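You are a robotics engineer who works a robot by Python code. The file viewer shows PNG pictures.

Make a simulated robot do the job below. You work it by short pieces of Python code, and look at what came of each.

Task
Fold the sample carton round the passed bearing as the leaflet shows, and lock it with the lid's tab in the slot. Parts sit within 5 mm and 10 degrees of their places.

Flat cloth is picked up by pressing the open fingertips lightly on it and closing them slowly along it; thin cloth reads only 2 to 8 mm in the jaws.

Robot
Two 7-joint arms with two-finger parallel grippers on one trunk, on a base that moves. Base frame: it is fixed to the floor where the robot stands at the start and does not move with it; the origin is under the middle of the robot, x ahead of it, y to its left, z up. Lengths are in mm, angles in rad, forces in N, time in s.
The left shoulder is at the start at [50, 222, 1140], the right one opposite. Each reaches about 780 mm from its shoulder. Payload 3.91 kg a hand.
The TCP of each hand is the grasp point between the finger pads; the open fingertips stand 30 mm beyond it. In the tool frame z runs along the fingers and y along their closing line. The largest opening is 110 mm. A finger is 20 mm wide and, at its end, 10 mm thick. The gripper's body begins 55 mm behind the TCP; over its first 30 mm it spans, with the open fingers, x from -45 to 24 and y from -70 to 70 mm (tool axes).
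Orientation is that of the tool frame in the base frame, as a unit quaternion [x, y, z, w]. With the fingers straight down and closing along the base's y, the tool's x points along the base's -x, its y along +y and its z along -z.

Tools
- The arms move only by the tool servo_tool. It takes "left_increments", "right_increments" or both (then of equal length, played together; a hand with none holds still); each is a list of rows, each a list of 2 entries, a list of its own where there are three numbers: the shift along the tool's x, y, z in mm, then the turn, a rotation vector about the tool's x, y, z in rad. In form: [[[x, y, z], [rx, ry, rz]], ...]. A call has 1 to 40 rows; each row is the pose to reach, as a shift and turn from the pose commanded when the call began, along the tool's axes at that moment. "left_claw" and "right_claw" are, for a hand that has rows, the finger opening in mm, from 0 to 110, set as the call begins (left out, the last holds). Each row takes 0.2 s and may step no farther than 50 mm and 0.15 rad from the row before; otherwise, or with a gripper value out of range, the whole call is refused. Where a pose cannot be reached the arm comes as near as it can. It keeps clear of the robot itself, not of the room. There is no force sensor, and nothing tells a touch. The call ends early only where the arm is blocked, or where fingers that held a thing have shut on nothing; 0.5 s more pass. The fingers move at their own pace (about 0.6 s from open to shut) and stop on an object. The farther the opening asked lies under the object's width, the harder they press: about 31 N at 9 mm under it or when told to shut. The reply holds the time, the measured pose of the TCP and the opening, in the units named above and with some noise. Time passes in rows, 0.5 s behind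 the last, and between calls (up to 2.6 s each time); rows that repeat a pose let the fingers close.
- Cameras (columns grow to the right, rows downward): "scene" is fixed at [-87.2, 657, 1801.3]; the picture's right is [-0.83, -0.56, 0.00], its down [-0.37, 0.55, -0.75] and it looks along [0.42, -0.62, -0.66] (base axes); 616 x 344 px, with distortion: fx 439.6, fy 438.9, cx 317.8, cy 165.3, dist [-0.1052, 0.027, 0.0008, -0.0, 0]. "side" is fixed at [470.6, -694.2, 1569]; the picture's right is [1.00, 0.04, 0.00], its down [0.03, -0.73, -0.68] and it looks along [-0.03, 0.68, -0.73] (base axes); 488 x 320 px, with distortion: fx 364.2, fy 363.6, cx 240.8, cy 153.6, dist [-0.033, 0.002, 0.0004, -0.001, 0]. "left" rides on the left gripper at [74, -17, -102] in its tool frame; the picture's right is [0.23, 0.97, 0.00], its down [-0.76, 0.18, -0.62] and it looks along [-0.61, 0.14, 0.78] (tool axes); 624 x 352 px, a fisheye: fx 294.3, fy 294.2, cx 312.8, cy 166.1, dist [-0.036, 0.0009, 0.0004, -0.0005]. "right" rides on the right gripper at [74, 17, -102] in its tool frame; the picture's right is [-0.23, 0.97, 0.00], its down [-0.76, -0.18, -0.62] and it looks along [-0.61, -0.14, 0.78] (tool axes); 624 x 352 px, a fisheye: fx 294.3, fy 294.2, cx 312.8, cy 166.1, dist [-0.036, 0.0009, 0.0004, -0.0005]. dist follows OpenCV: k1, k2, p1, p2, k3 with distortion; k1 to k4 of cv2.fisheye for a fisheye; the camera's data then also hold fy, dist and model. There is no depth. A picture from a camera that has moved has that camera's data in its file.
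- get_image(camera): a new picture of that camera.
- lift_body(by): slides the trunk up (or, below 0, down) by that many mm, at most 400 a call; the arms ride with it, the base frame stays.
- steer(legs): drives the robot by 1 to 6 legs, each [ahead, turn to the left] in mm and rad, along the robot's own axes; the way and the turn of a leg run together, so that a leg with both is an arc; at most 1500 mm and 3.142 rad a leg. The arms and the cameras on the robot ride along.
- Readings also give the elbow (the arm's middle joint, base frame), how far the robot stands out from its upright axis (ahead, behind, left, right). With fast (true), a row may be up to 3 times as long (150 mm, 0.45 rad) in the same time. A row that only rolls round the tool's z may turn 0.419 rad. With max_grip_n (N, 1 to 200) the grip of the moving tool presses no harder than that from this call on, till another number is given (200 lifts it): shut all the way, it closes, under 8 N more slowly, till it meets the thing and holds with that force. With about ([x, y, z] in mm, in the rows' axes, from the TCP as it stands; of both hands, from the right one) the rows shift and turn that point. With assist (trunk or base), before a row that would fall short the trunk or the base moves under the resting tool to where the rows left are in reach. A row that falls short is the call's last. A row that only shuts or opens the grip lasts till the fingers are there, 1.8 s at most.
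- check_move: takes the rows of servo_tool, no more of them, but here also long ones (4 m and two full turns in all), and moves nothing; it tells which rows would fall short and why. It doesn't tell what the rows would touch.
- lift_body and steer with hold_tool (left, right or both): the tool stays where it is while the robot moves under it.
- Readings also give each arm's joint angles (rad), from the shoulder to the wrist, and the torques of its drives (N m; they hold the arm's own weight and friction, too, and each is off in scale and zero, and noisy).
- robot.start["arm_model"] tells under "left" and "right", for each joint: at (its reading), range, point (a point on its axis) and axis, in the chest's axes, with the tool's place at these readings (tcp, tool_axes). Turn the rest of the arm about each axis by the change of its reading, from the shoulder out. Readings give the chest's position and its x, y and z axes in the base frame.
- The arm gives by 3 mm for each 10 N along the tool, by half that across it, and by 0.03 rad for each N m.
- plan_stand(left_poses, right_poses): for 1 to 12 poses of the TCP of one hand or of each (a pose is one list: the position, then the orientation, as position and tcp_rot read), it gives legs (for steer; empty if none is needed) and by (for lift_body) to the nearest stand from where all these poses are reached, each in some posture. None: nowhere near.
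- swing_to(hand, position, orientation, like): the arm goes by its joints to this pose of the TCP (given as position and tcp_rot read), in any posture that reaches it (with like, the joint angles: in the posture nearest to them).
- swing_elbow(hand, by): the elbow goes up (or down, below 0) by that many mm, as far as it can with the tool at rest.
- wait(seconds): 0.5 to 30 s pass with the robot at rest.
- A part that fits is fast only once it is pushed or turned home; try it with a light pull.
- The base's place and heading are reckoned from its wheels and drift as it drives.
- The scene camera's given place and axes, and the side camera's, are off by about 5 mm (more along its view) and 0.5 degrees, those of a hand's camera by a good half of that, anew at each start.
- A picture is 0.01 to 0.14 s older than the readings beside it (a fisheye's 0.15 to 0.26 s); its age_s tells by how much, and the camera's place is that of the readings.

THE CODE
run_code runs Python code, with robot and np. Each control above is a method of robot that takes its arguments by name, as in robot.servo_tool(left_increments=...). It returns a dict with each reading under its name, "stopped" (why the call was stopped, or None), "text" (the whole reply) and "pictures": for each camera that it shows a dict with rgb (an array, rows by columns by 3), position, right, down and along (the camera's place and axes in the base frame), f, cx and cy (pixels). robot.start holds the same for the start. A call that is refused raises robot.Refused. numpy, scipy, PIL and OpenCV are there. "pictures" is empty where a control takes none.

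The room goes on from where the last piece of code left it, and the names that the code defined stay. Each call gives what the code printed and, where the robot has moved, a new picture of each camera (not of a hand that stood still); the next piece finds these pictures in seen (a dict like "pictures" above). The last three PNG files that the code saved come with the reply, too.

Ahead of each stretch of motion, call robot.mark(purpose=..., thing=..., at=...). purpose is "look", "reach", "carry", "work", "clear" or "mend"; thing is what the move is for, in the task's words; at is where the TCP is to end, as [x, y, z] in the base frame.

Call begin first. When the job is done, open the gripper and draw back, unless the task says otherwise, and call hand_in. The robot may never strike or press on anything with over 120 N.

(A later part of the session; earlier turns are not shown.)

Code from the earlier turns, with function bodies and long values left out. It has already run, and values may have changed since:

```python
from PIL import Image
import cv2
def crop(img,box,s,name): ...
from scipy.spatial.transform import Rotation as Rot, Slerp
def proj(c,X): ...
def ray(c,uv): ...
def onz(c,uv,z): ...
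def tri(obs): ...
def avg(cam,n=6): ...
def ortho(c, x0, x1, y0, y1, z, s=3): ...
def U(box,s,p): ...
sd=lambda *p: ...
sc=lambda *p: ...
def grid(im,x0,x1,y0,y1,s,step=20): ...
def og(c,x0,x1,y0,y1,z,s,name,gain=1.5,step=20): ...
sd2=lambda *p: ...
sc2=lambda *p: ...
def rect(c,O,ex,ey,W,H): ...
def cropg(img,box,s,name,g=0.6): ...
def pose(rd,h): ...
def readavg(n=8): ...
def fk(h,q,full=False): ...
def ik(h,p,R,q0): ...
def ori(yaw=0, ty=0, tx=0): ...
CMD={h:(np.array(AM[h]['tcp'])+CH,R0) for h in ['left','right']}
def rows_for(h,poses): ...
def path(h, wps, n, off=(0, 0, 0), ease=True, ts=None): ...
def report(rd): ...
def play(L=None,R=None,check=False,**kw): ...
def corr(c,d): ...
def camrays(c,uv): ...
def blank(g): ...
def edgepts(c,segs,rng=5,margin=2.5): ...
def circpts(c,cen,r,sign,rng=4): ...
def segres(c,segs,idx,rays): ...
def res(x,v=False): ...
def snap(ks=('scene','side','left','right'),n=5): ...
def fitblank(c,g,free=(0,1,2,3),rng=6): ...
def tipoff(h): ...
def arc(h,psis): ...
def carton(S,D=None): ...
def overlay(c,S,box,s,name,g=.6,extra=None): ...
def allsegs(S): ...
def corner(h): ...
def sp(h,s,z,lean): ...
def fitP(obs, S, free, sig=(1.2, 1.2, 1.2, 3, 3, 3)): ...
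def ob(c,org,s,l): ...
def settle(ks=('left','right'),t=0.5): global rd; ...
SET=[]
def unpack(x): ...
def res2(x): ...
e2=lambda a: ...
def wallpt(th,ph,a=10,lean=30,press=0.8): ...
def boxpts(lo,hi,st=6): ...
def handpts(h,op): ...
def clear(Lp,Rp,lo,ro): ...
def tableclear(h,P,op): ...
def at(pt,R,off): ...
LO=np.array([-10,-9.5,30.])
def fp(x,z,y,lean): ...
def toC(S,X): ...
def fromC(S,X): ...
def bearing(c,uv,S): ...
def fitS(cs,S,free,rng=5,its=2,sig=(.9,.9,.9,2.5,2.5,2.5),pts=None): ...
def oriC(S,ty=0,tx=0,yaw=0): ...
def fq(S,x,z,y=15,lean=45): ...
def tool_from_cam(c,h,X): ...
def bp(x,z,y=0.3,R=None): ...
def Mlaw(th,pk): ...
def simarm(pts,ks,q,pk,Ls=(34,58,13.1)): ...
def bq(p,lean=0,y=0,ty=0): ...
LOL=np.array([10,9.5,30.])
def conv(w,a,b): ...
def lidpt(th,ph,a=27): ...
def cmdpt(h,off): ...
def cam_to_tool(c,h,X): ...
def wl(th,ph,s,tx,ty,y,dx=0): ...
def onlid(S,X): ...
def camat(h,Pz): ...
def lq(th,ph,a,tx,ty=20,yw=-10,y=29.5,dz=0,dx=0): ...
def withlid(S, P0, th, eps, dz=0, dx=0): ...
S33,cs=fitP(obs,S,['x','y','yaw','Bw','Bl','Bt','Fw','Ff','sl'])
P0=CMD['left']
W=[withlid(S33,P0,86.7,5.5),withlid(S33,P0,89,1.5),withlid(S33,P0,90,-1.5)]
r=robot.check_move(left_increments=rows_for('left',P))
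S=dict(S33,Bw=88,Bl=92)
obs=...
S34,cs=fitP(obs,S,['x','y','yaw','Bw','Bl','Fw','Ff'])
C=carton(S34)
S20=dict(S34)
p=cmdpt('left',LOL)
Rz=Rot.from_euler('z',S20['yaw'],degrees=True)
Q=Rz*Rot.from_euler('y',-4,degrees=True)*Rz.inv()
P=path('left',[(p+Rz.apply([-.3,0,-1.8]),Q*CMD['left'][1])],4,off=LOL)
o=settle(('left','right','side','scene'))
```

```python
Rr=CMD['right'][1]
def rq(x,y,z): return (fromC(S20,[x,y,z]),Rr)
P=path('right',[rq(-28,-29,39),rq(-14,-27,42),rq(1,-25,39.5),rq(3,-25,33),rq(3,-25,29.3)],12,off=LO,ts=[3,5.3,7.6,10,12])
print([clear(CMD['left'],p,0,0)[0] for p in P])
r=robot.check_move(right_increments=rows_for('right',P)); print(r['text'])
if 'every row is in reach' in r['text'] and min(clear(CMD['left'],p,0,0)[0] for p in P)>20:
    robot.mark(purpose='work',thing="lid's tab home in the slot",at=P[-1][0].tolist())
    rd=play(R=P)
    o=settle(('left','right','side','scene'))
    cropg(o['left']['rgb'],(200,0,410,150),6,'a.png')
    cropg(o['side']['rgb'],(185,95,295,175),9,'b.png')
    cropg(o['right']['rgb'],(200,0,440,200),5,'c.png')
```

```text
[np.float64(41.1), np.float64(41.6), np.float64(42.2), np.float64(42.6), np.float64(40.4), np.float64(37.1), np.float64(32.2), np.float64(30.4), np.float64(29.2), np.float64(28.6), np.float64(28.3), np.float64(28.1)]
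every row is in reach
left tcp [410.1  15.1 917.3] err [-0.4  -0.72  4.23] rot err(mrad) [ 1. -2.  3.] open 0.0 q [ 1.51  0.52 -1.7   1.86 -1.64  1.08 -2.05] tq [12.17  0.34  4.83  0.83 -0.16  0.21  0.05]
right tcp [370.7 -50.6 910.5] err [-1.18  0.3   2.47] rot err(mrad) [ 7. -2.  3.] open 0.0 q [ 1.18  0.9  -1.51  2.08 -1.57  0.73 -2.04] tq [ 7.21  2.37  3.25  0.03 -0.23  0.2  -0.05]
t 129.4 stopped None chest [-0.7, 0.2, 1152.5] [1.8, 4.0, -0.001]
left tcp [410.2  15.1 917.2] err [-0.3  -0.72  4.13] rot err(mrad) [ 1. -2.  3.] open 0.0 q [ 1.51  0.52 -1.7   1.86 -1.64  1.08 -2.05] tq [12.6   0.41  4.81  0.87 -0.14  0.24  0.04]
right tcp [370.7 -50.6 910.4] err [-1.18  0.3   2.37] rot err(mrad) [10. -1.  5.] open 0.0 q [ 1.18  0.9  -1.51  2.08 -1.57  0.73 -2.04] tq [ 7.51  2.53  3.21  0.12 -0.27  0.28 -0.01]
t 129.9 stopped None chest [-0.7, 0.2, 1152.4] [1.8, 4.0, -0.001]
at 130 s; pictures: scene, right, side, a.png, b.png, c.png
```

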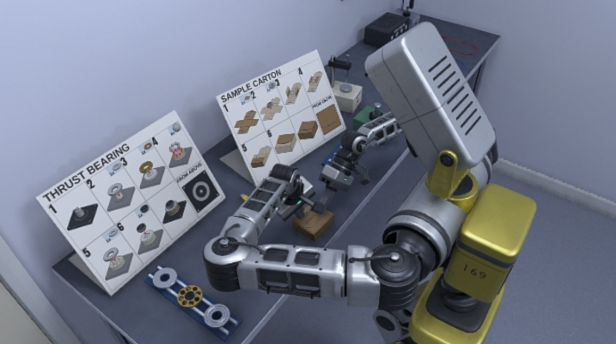

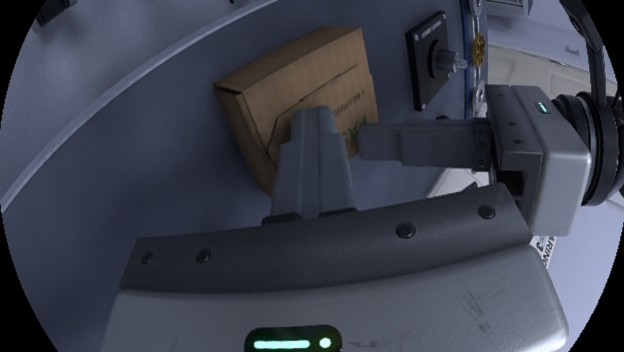

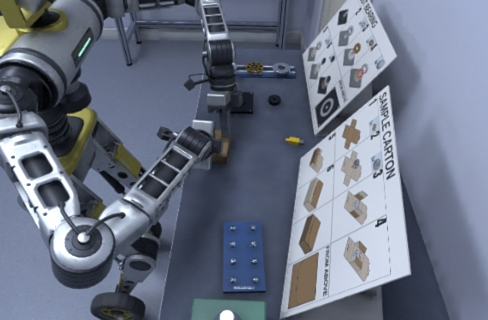

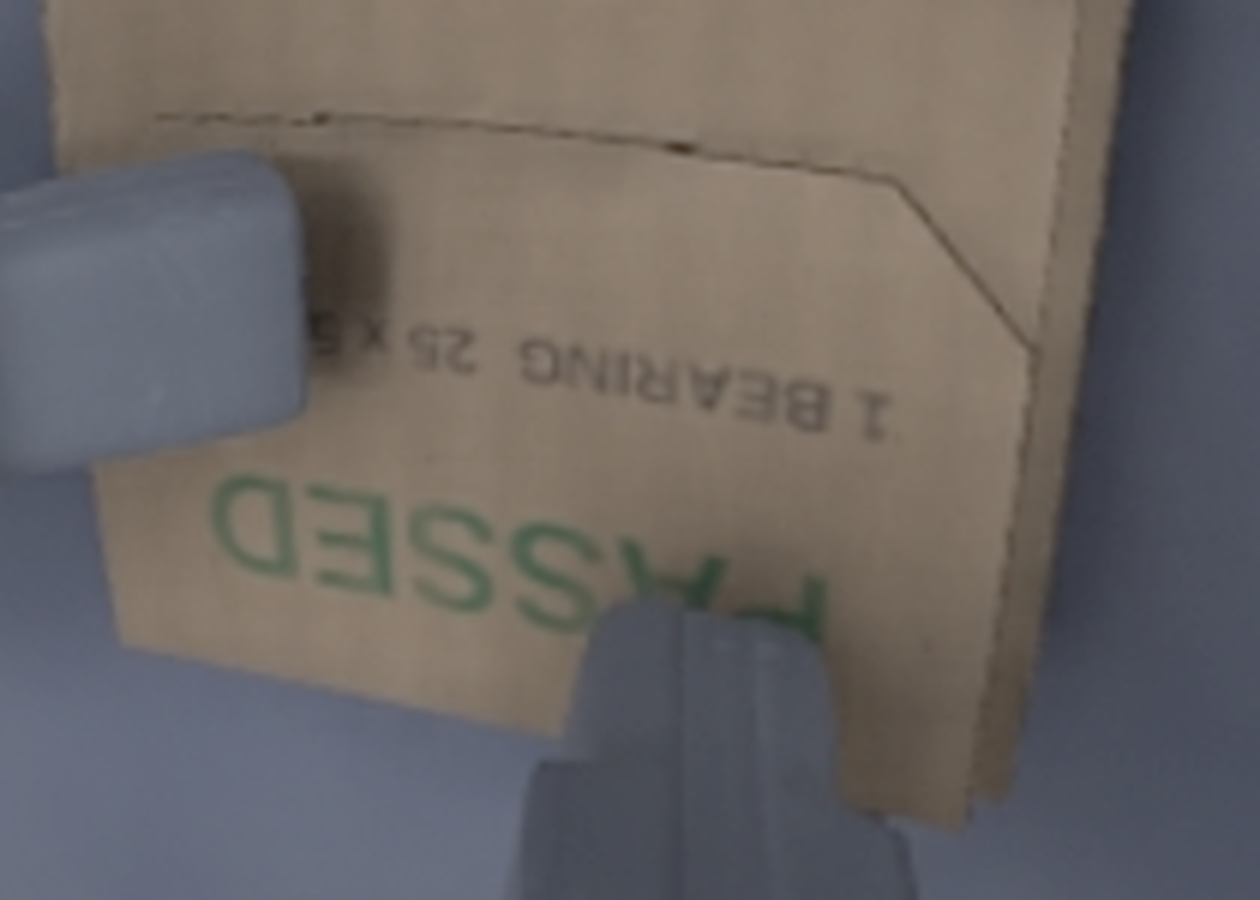

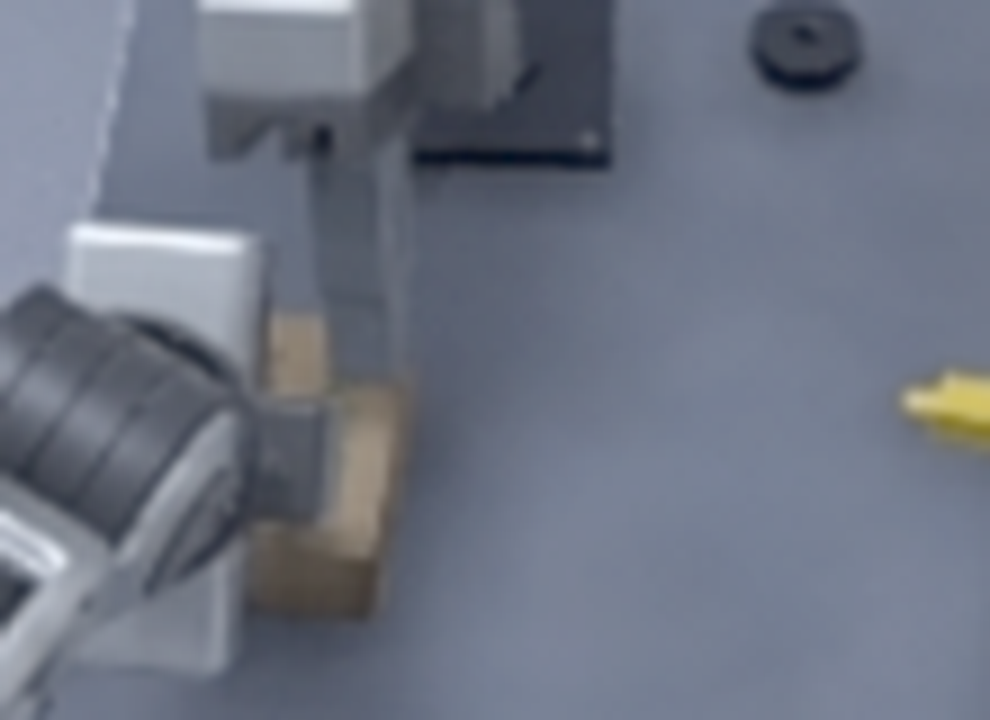

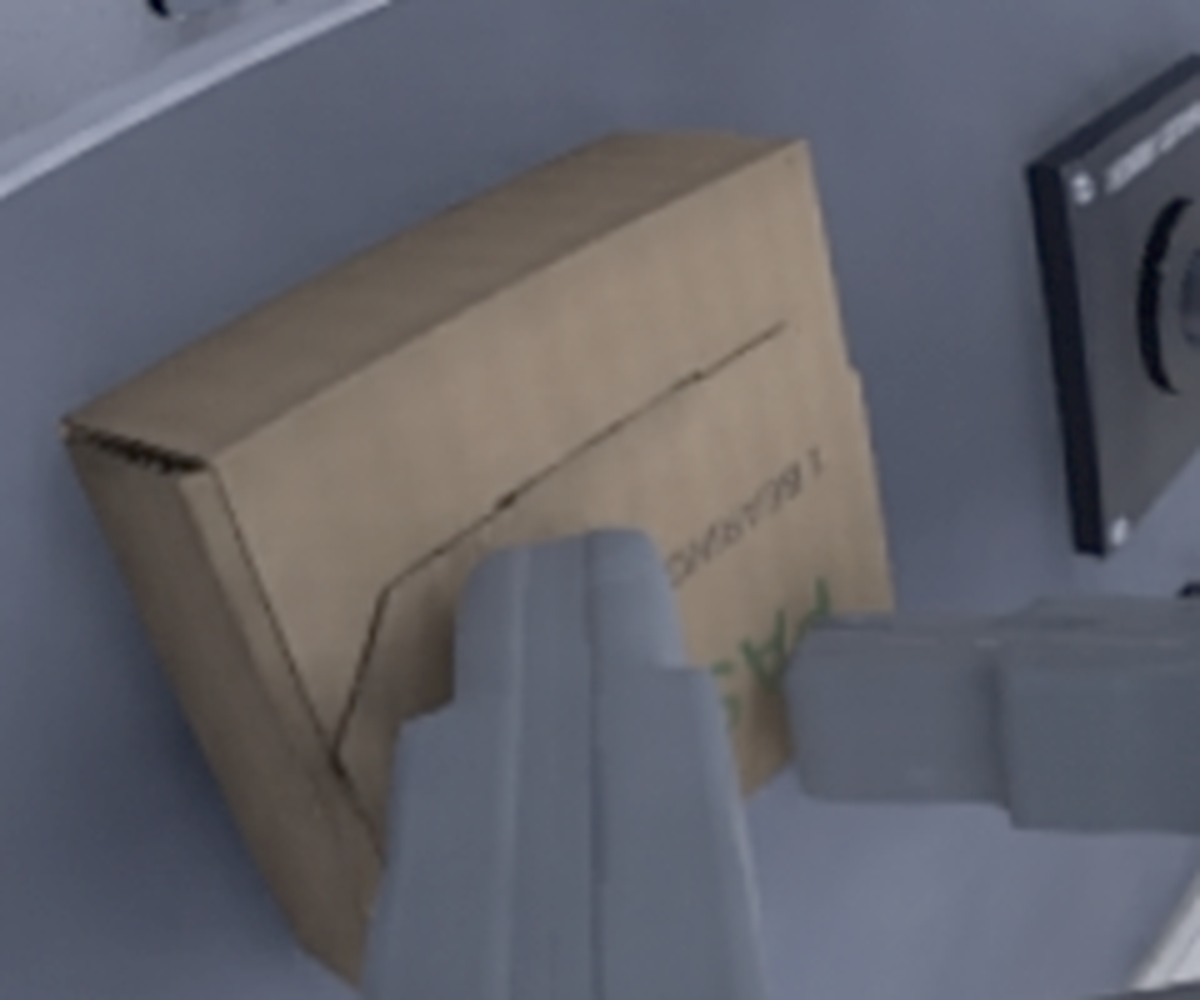

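```python
p=cmdpt('left',LOL)
P=path('left',[(p+[0,0,9],CMD['left'][1]),(p+Rz.apply([0,28,36]),CMD['left'][1])],7,off=LOL,ts=[1,2.2])
robot.mark(purpose='clear',thing="sample carton",at=P[-1][0].tolist())
rd=play(L=P)
P=path('right',[rq(3,-25,38.5)],5,off=LO)
robot.mark(purpose='clear',thing="sample carton",at=P[-1][0].tolist())
rd=play(R=P)
o=settle(('left','right','side','scene'))
cropg(o['left']['rgb'],(180,0,390,170),6,'a.png')
cropg(o['right']['rgb'],(200,0,440,200),5,'c.png')
```

```text
left tcp [410.8  44.6 948.9] err [-1.39  0.84 -0.17] rot err(mrad) [ 1. -2.  3.] open 0.0 q [ 1.56  0.62 -1.65  1.91 -1.56  1.14 -2.11] tq [13.59  0.64  6.65  0.7  -0.05 -0.18  0.01]
right tcp [370.8 -50.6 910.3] err [-1.08  0.3   2.27] rot err(mrad) [10. -1.  5.] open 0.0 q [ 1.18  0.9  -1.51  2.08 -1.57  0.73 -2.04] tq [ 7.73  2.23  3.22  0.24 -0.32  0.3  -0.01]
t 132.2 stopped None chest [-0.4, 0.3, 1152.4] [1.8, 4.0, -0.001]
left tcp [411.3  44.7 948.7] err [-0.89  0.94 -0.37] rot err(mrad) [1. 2. 4.] open 0.0 q [ 1.57  0.62 -1.65  1.91 -1.56  1.14 -2.11] tq [13.83  0.09  6.83  0.87 -0.01 -0.11  0.04]
right tcp [372.5 -50.6 917.6] err [0.62 0.3  0.37] rot err(mrad) [-3. -0. -1.] open 0.0 q [ 1.2   0.9  -1.5   2.09 -1.57  0.75 -2.02] tq [ 9.34  1.57  5.35  2.17  0.29 -0.71  0.  ]
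t 133.7 stopped None chest [1.1, 1.7, 1151.9] [1.8, 4.0, -0.001]
left tcp [411.2  44.6 948.6] err [-0.99  0.84 -0.47] rot err(mrad) [1. 2. 4.] open 0.0 q [ 1.57  0.62 -1.65  1.91 -1.56  1.14 -2.11] tq [13.89  0.14  6.81  0.77 -0.02 -0.11  0.05]
right tcp [372.3 -50.7 917.4] err [0.42 0.2  0.17] rot err(mrad) [-3. -0. -1.] open 0.0 q [ 1.2   0.9  -1.5   2.09 -1.57  0.75 -2.02] tq [ 9.63  1.44  5.7   1.61  0.19 -0.62  0.02]
t 134.2 stopped None chest [1.1, 1.7, 1151.9] [1.8, 4.0, -0.001]
at 134 s; pictures: scene, right, left, side, a.png, c.png
```

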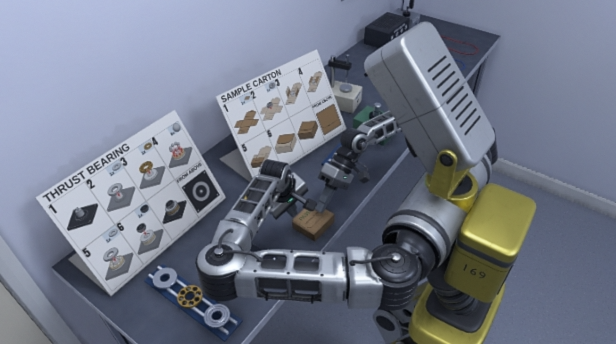

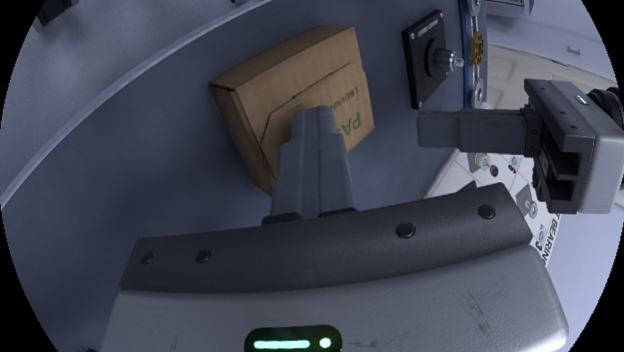

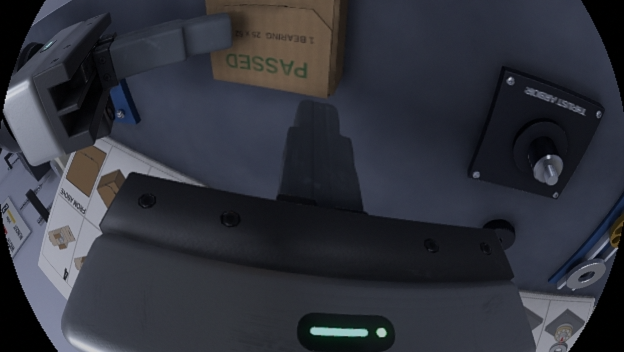

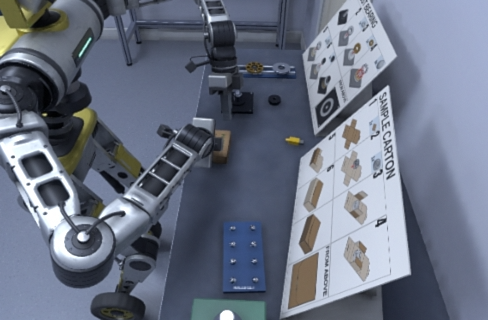

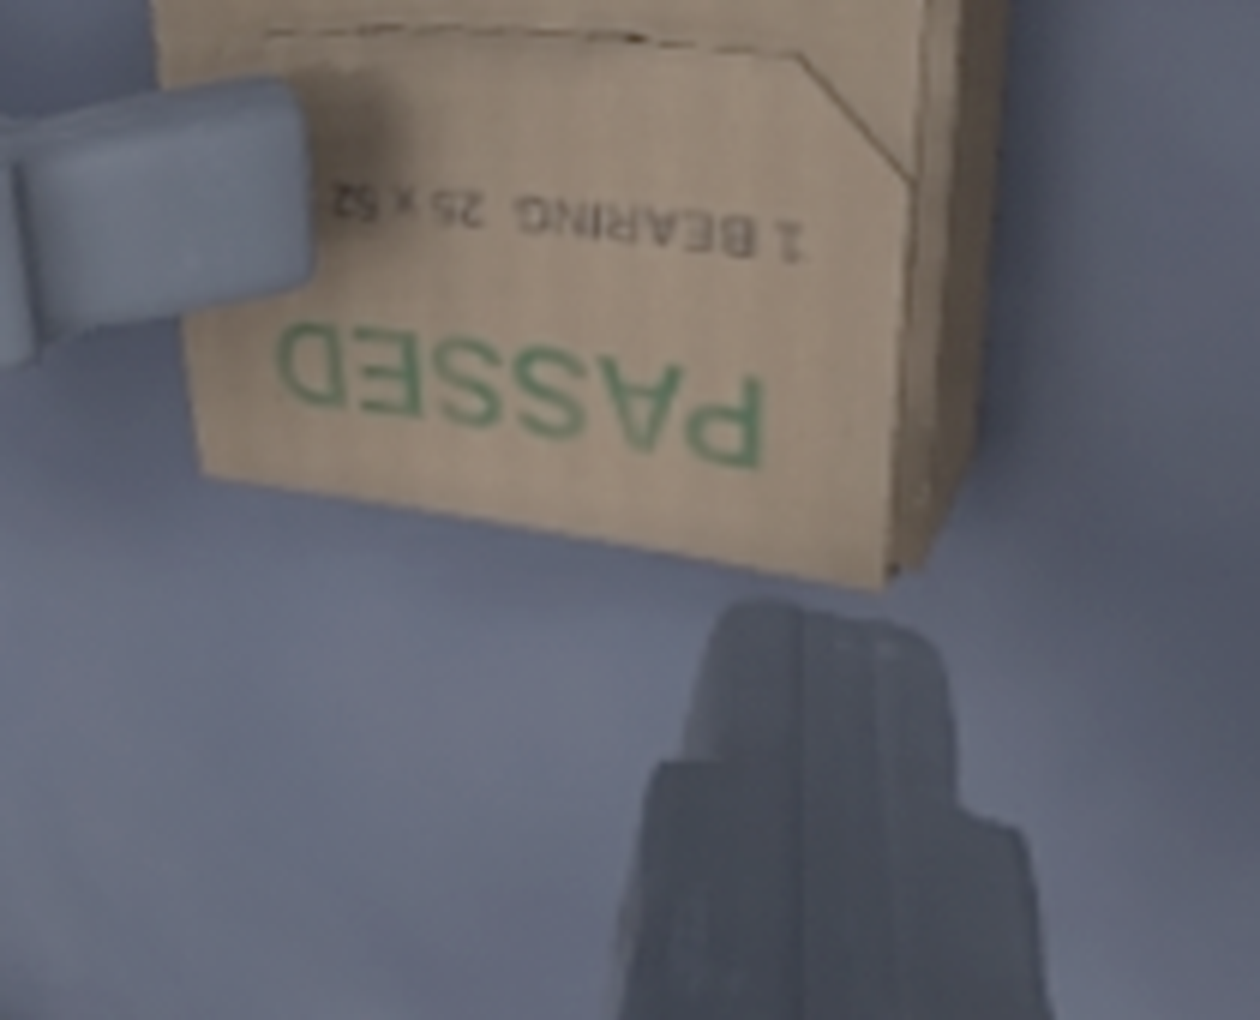

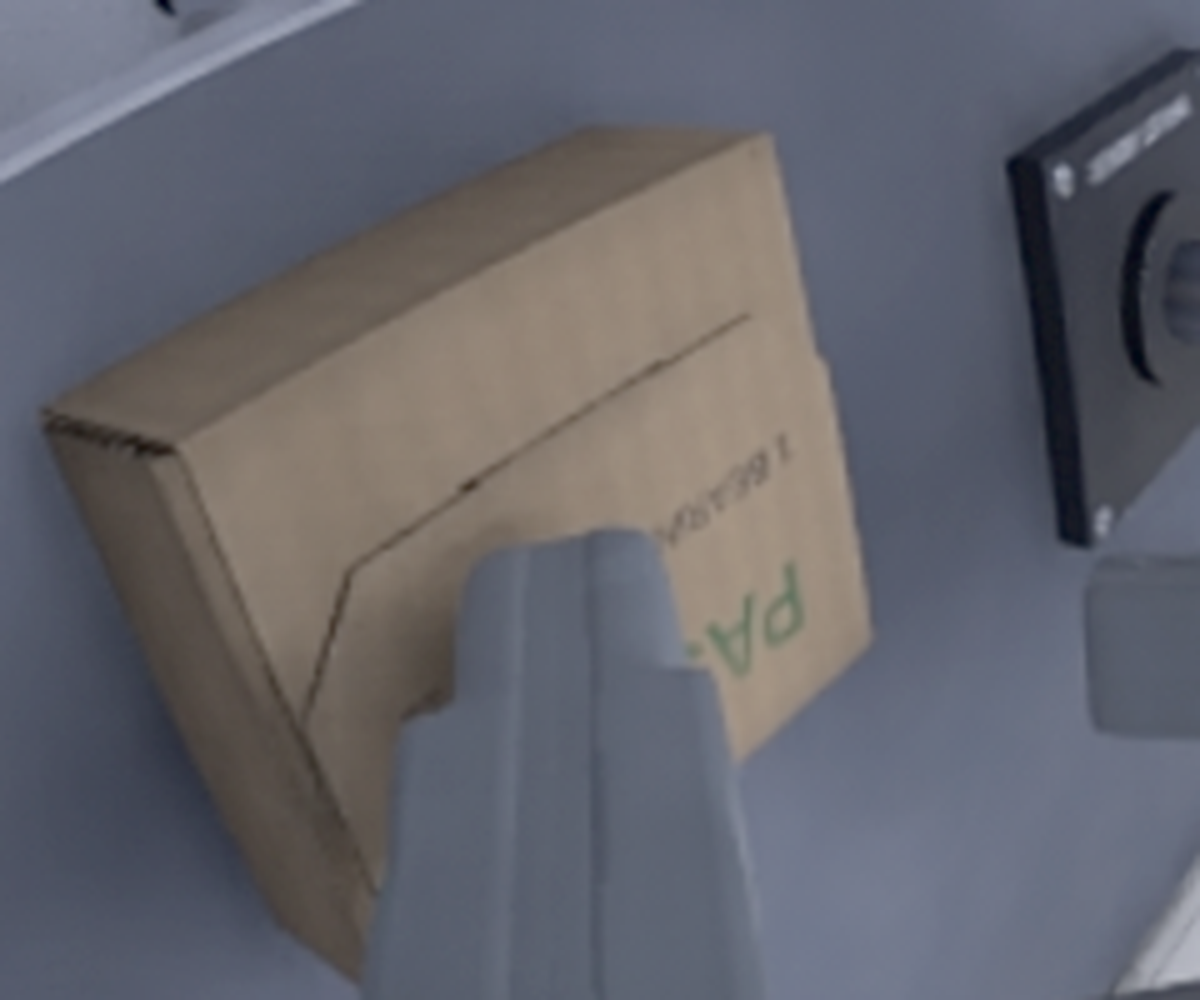

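```python
S=dict(S34)
obs=[ob(o['left'],(180,0),6,[('Bl',0,203,472),('Bl',2,264,37),('Bl',3,797,55),('Bl',4,912,186),('Bl',5,882,593),('base',2,975,457),('Lw',2,922,572)]),
     ob(o['right'],(200,0),5,[('base',0,38,412),('base',3,587,126),('Fw',1,178,449),('Fw',2,769,134),('Bl',2,353,573),('Bl',3,750,316),('Bl',4,826,362),('Bl',5,873,636),('Bl',1,305,730),('Rw',1,150,455),('base',1,280,926)])]
S35,cs=fitP(obs,S,['x','y','yaw','Bw','Bl','Fw','Lw','Rw'])
overlay(cs[0],S35,(180,0,390,170),6,'a.png'); overlay(cs[1],S35,(200,0,440,200),5,'b.png')
print(toC(S35,tool_from_cam(cs[1],'right',[LO])), toC(S35,carton(S35)['Bl'][2]))
```

```text
{'x': 380.5, 'y': -12.5, 'yaw': -3.4, 'Bw': 88.6, 'Bl': 92.3, 'Fw': 92.6, 'Lw': 84.4, 'Rw': 85.5}
res [ 0.4  0.2 -4.1 -0.2  0.3  0.3  0.3 -0.2  0.7 -0.2 -0.7  0.9  0.1 -0.7 -0.4 -0.7  0.2 -0.3  0.2 -0.   0.1 -0.1  0.  -0.2  0.2 -0.  -0.6  0.   0.1  1.2 -0.4
 -0.   0.4  0.9  0.2 -0.2]
[[ 0.01 -0.13 -1.42  0.5  -0.67 -2.21]
 [ 0.58  1.22 -0.03 -0.76 -0.07  2.38]]
[[  4.16 -23.8   39.88]] [-17.23 -32.9   33.33]
at 134 s; pictures: a.png, b.png
```

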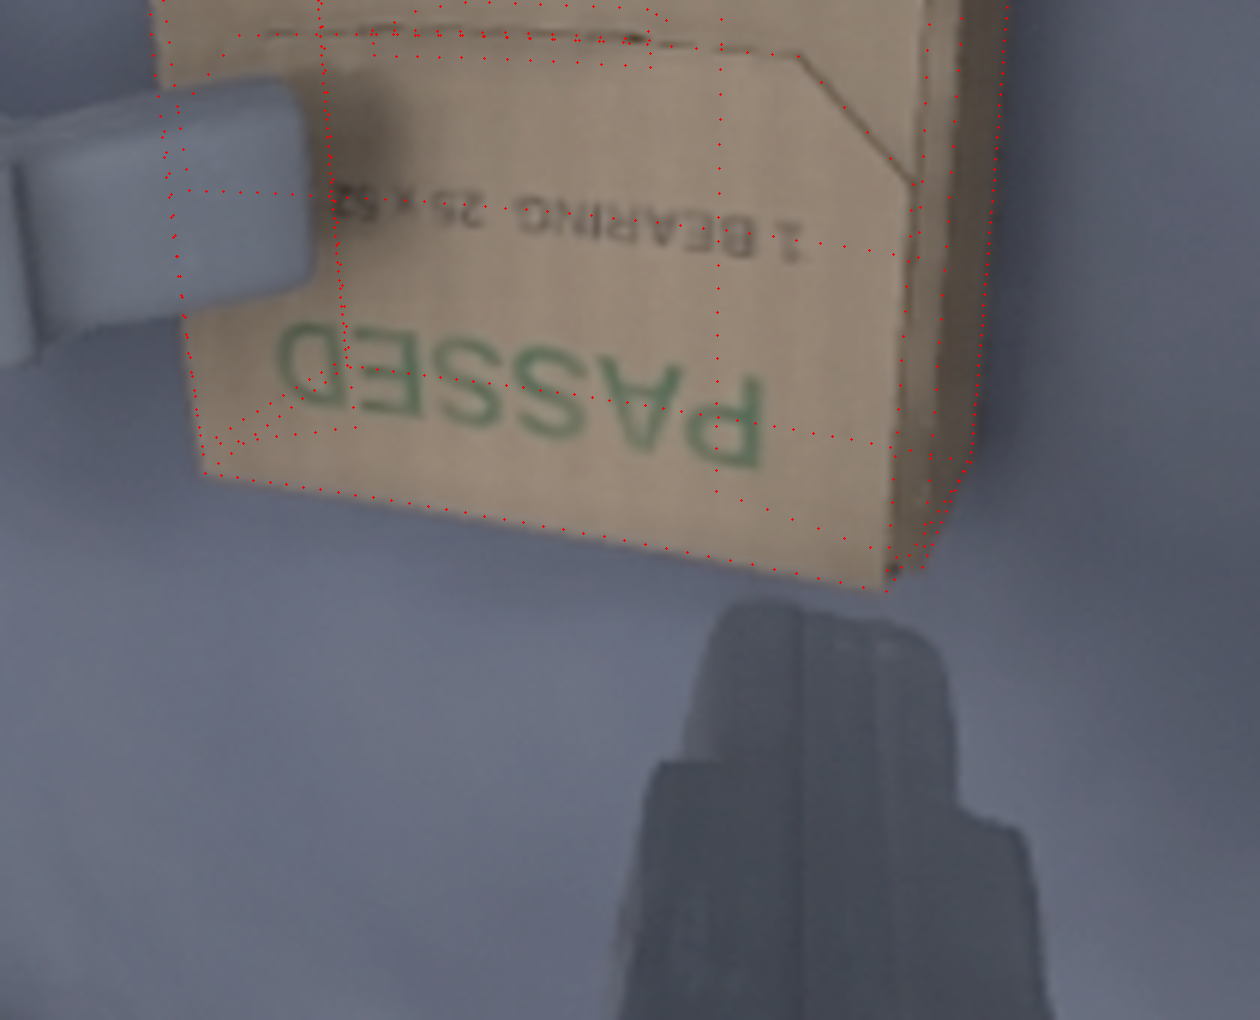

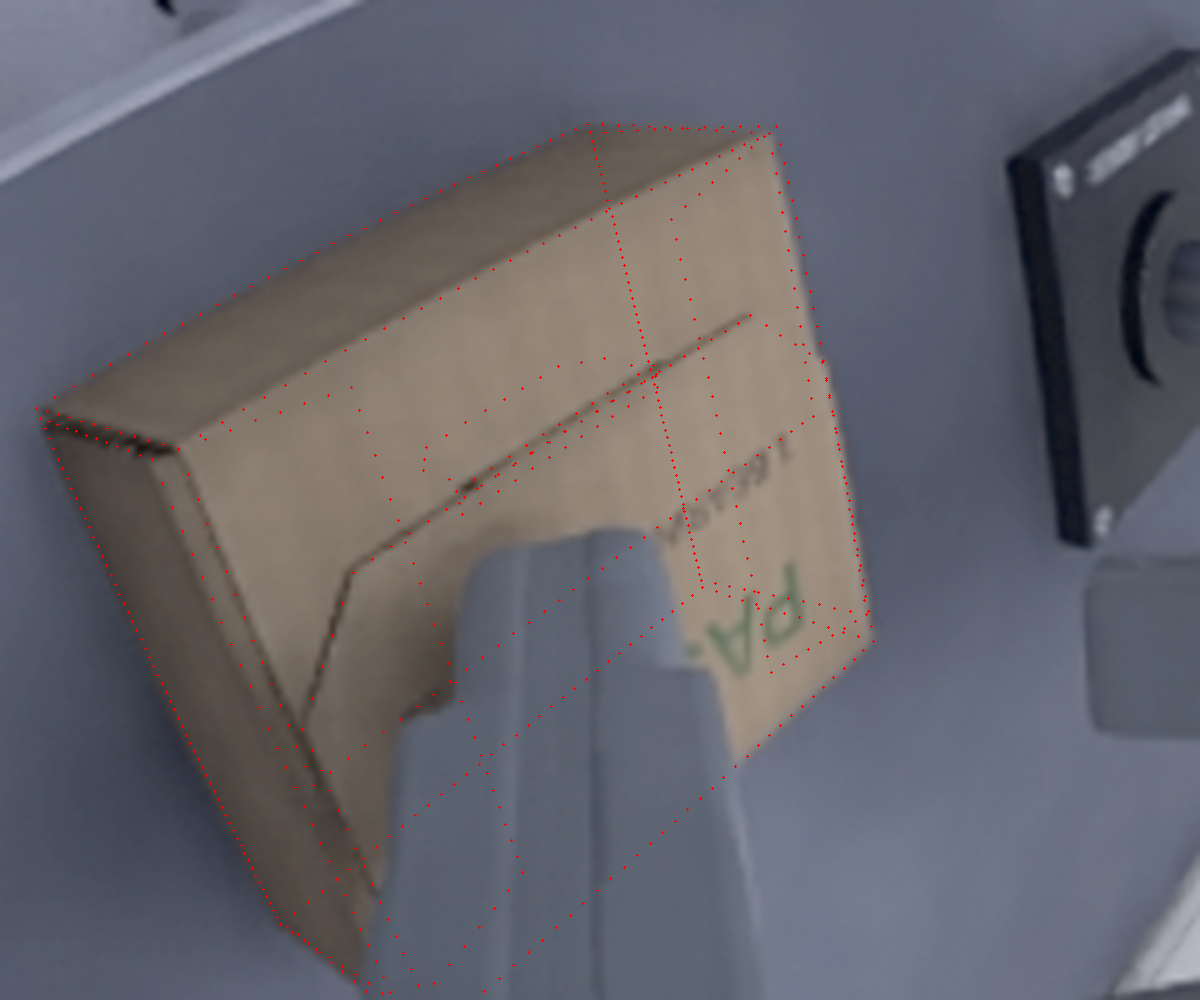

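```python
ims=[]
for oo,r_,cm in SET:
    if 'right' in oo and np.linalg.norm(cm['right'][0]-[339.39,-52.9,908.53])<.5 and r_['t']<118:
        a=oo['right']['rgb'][135:180,350:395]; a=(255*(a/255.)**.6).astype(np.uint8)
        a=np.array(Image.fromarray(a).resize((270,270),Image.LANCZOS)); cv2.putText(a,str(r_['t']),(170,260),0,.7,(255,255,0),2)
        for g in range(0,270,54): a[g,::4]=255; a[::4,g]=255
        ims.append(a)
print(len(ims))
idx=np.linspace(0,len(ims)-1,8).round().astype(int)
Image.fromarray(np.vstack([np.hstack([ims[i] for i in idx[:4]]),np.hstack([ims[i] for i in idx[4:]])])).save('a.png')
```

```text
18
at 134 s; pictures: a.png
```

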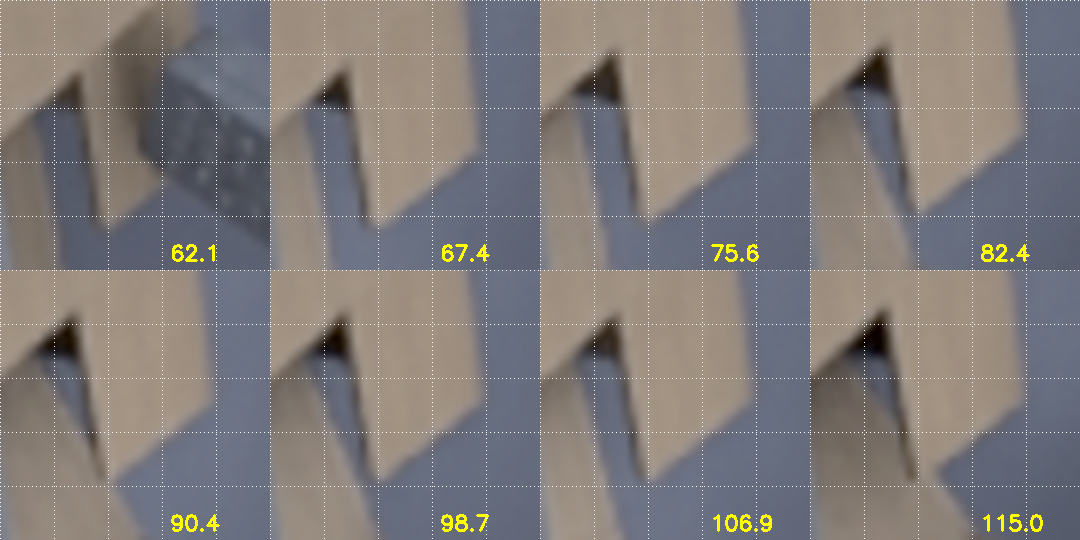

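```python
S20=dict(S35,x=381.0,y=-12.2)
C0=dict(CMD)
PR1=path('right',[(CMD['right'][0]+[0,-12,22],Rr),(CMD['right'][0]+[0,-80,70],oriC(S20,-40))],6)
CMD['right']=PR1[-1]
PR2=path('right',[(CMD['right'][0]+[0,-70,35],oriC(S20,-35))],11)
PL=path('left',[(fromC(S20,[10,14,97]),oriC(S20,5,0,-2)),(fromC(S20,[2,0,76]),oriC(S20)),(fromC(S20,[2,0,44]),oriC(S20))],11,ts=[4.5,7.5,11])
CMD.update(C0)
print([clear(CMD['left'],p,0,0)[0] for p in PR1]); print([clear(a,b,110,110)[0] for a,b in zip(PL,PR2)])
play(R=PR1+PR2,check=True); play(L=PL,check=True)
for p in PL: print(toC(S20,p[0]+p[1].apply([[0,55,30],[0,-55,30]])).round(1).tolist())
```

```text
[np.float64(58.2), np.float64(67.7), np.float64(86.0), np.float64(106.0), np.float64(117.2), np.float64(126.0)]
[np.float64(48.5), np.float64(43.5), np.float64(37.4), np.float64(31.5), np.float64(28.6), np.float64(35.7), np.float64(40.7), np.float64(48.3), np.float64(55.3), np.float64(62.3), np.float64(67.3)]
every row is in reach
every row is in reach
[[37.7, 93.7, 53.5], [17.6, -9.4, 86.2]]
[[32.3, 86.8, 55.1], [15.5, -18.1, 83.6]]
[[25.5, 78.9, 57.3], [12.9, -28.0, 80.0]]
[[17.9, 71.1, 60.0], [10.1, -37.5, 75.7]]
[[10.7, 64.5, 62.2], [7.2, -45.1, 70.8]]
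[[5.1, 57.5, 55.6], [3.4, -52.4, 59.8]]
[[2.0, 55.0, 45.9], [2.0, -55.0, 45.9]]
[[2.0, 55.0, 35.8], [2.0, -55.0, 35.8]]
[[2.0, 55.0, 26.5], [2.0, -55.0, 26.5]]
[[2.0, 55.0, 19.0], [2.0, -55.0, 19.0]]
[[2.0, 55.0, 14.0], [2.0, -55.0, 14.0]]
at 134 s; pictures: scene, side
```

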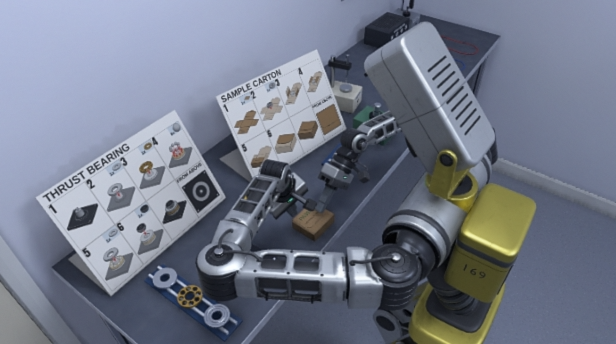

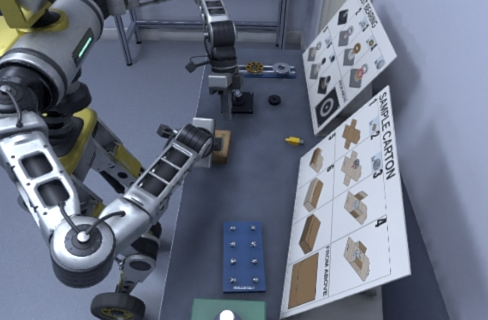

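```python
PR1=path('right',[(CMD['right'][0]+[0,-12,22],Rr),(CMD['right'][0]+[0,-105,65],oriC(S20,-41))],6)
robot.mark(purpose='clear',thing="sample carton",at=PR1[-1][0].tolist())
rd=play(R=PR1)
PR2=path('right',[(CMD['right'][0]+[0,-55,30],oriC(S20,-40))],11)
print([clear(a,b,110,70)[0] for a,b in zip(PL,PR2)])
robot.mark(purpose='reach',thing="carton's side walls",at=PL[-1][0].tolist())
rd=play(L=PL,R=PR2,left_claw=110,right_claw=70)
o=settle(('left','right','side','scene'))
cropg(o['left']['rgb'],(160,0,480,220),4,'a.png')
cropg(o['side']['rgb'],(165,95,275,175),9,'b.png')
```

```text
left tcp [411.2  44.7 948.6] err [-0.99  0.94 -0.47] rot err(mrad) [1. 2. 4.] open 0.0 q [ 1.56  0.62 -1.65  1.91 -1.56  1.14 -2.11] tq [14.28 -0.01  6.78  0.81 -0.02 -0.09  0.05]
right tcp [ 371.9 -156.2  983.8] err [ 0.02 -0.3   1.57] rot err(mrad) [ 2. -2. -4.] open 0.0 q [ 1.28  1.21 -1.33  2.12 -1.22  1.02 -2.31] tq [ 8.65  1.26  5.24  0.26  0.25 -0.45  0.04]
t 135.8 stopped None chest [1.1, 1.7, 1151.9] [1.8, 4.0, -0.001]
[np.float64(80.7), np.float64(75.9), np.float64(70.3), np.float64(64.6), np.float64(60.1), np.float64(57.7), np.float64(63.8), np.float64(75.5), np.float64(82.8), np.float64(86.7), np.float64(89.5)]
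left tcp [382.2 -12.6 895.2] err [-0.8  -0.28  0.4 ] rot err(mrad) [0. 0. 3.] open 110.2 q [ 1.59  0.21 -1.81  1.72 -1.58  1.34 -1.69] tq [15.03 -0.11  6.62  0.81 -0.03  0.26  0.07]
right tcp [ 370.9 -210.5 1012.8] err [-0.98  0.4   0.57] rot err(mrad) [ 5. -1. -3.] open 70.5 q [ 1.31  1.34 -1.26  2.07 -1.07  1.17 -2.45] tq [ 7.47  1.46  5.4   0.14  0.46 -0.4   0.03]
t 139.2 stopped None chest [0.3, 0.5, 1150.9] [1.8, 4.0, -0.001]
left tcp [382.7 -12.2 894.7] err [-0.3   0.12 -0.1 ] rot err(mrad) [0. 0. 1.] open 110.2 q [ 1.59  0.21 -1.81  1.72 -1.58  1.33 -1.69] tq [14.28  0.76  6.51  0.56 -0.06  0.21  0.04]
right tcp [ 370.9 -210.5 1012.7] err [-0.98  0.4   0.47] rot err(mrad) [ 5. -1. -3.] open 70.5 q [ 1.31  1.34 -1.26  2.07 -1.07  1.17 -2.45] tq [ 7.64  1.75  5.54  0.08  0.43 -0.39  0.02]
t 139.7 stopped None chest [0.3, 0.5, 1150.9] [1.8, 4.0, -0.001]
at 140 s; pictures: scene, right, left, side, a.png, b.png
```

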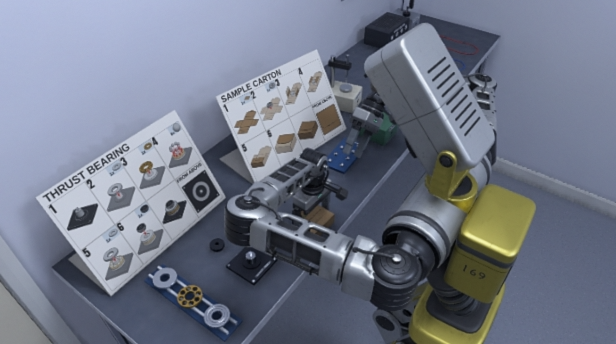

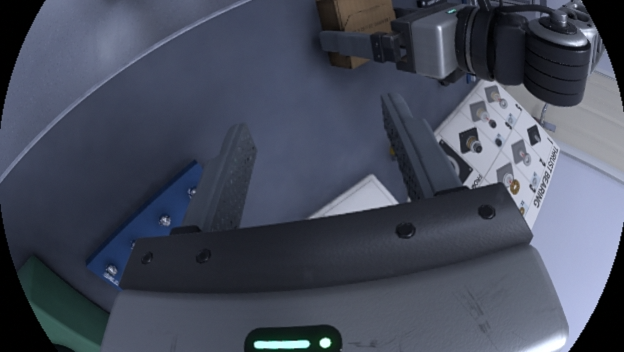

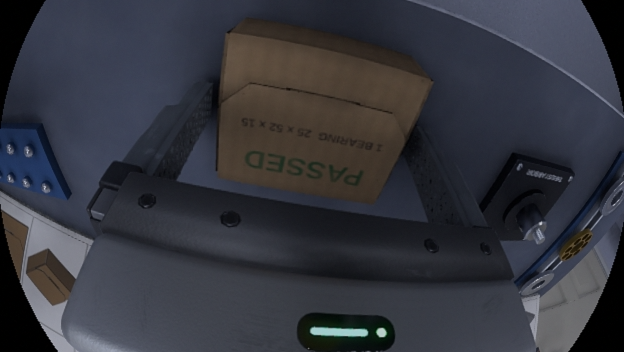

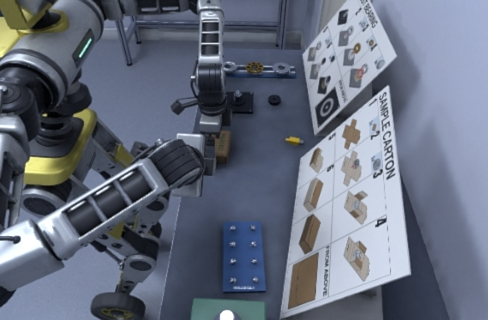

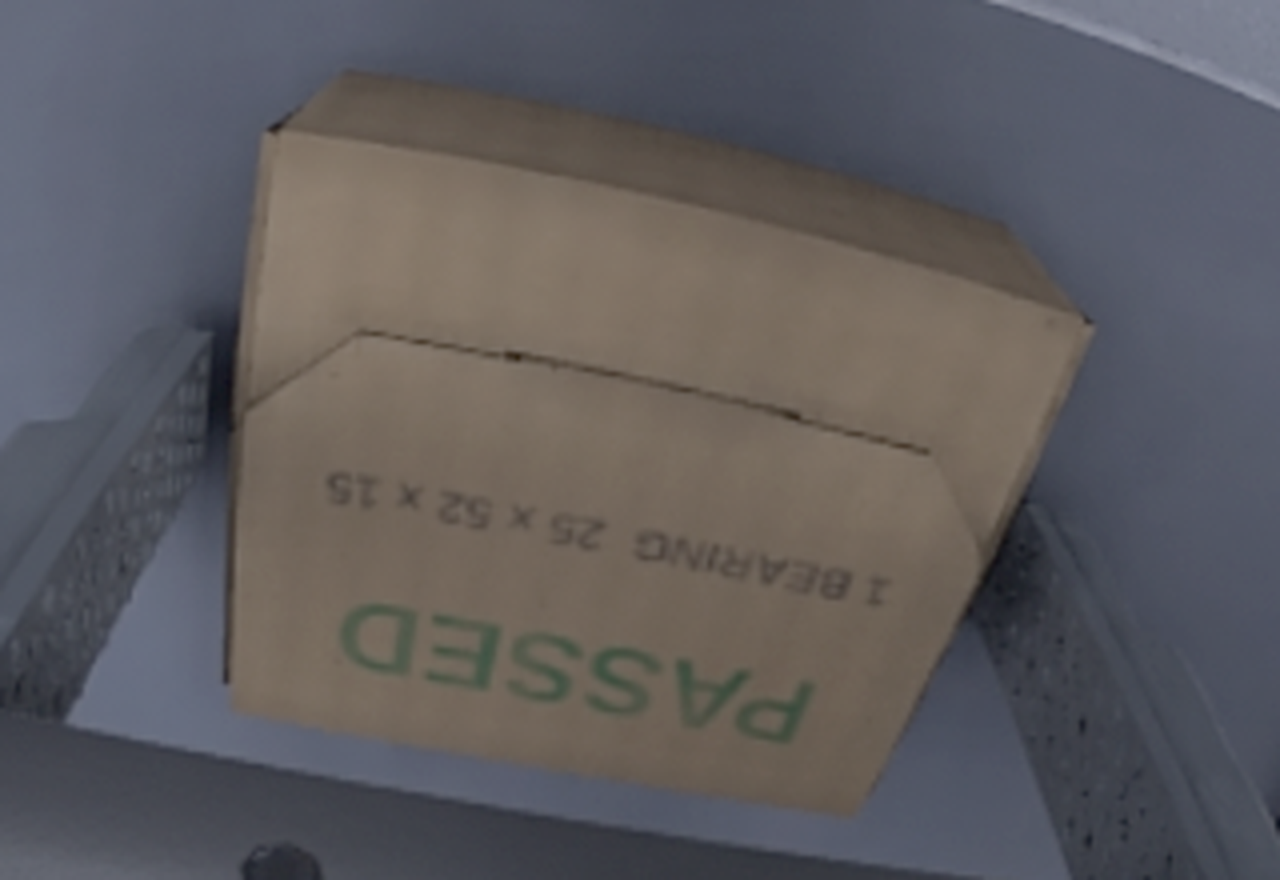

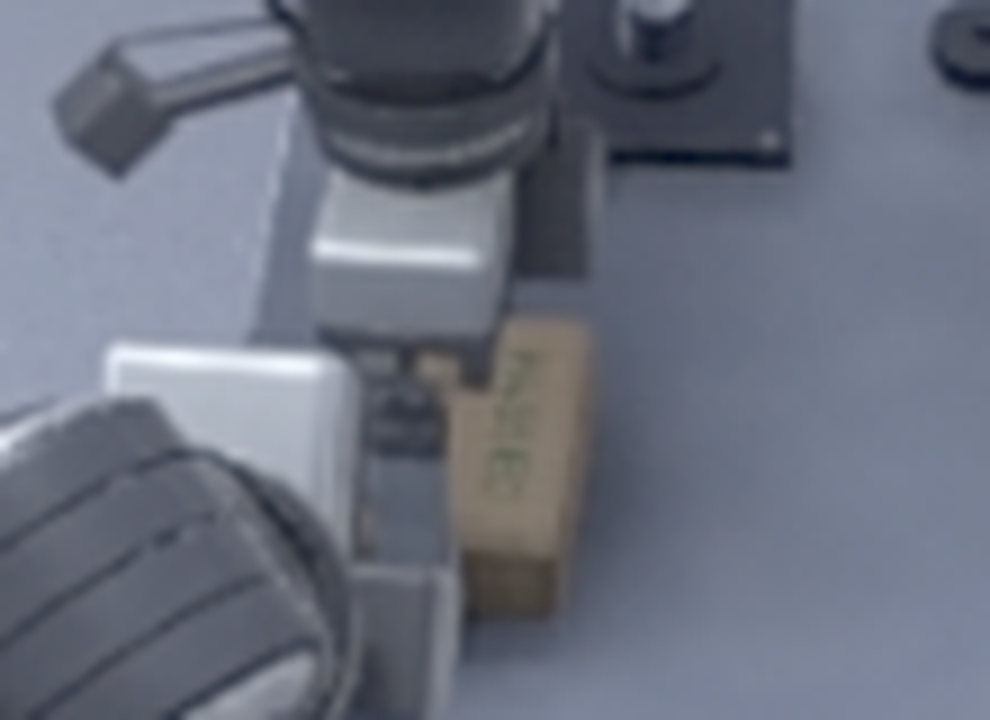

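```python
robot.mark(purpose='work',thing="carton's side walls",at=CMD['left'][0].tolist())
rd=play(L=[CMD['left']],left_claw=88.5,max_grip_n=7)
o=settle(('left','right'))
cropg(o['left']['rgb'],(160,0,480,220),4,'a.png')
```

```text
left tcp [382.8 -13.6 894.4] err [-0.2  -1.28 -0.4 ] rot err(mrad) [0. 0. 3.] open 92.1 q [ 1.59  0.21 -1.81  1.72 -1.58  1.33 -1.69] tq [14.51  0.51  6.55  0.71 -0.03  0.2   0.03]
right tcp [ 370.9 -210.5 1012.7] err [-0.98  0.4   0.47] rot err(mrad) [ 5. -1. -3.] open 70.5 q [ 1.31  1.34 -1.26  2.07 -1.07  1.17 -2.45] tq [ 7.55  1.93  5.83 -0.04  0.41 -0.41  0.02]
t 141.3 stopped None chest [0.3, 0.5, 1150.9] [1.8, 4.0, -0.001]
left tcp [382.8 -13.6 894.4] err [-0.2  -1.28 -0.4 ] rot err(mrad) [0. 0. 3.] open 92.1 q [ 1.59  0.21 -1.81  1.72 -1.58  1.33 -1.69] tq [14.64  0.25  6.53  0.62 -0.05  0.21  0.06]
right tcp [ 370.9 -210.5 1012.7] err [-0.98  0.4   0.47] rot err(mrad) [ 5. -1. -3.] open 70.5 q [ 1.31  1.34 -1.26  2.07 -1.07  1.17 -2.45] tq [ 7.74  1.84  5.52 -0.06  0.46 -0.39  0.01]
t 141.8 stopped None chest [0.3, 0.5, 1150.9] [1.8, 4.0, -0.001]
at 142 s; pictures: scene, left, side, a.png
```

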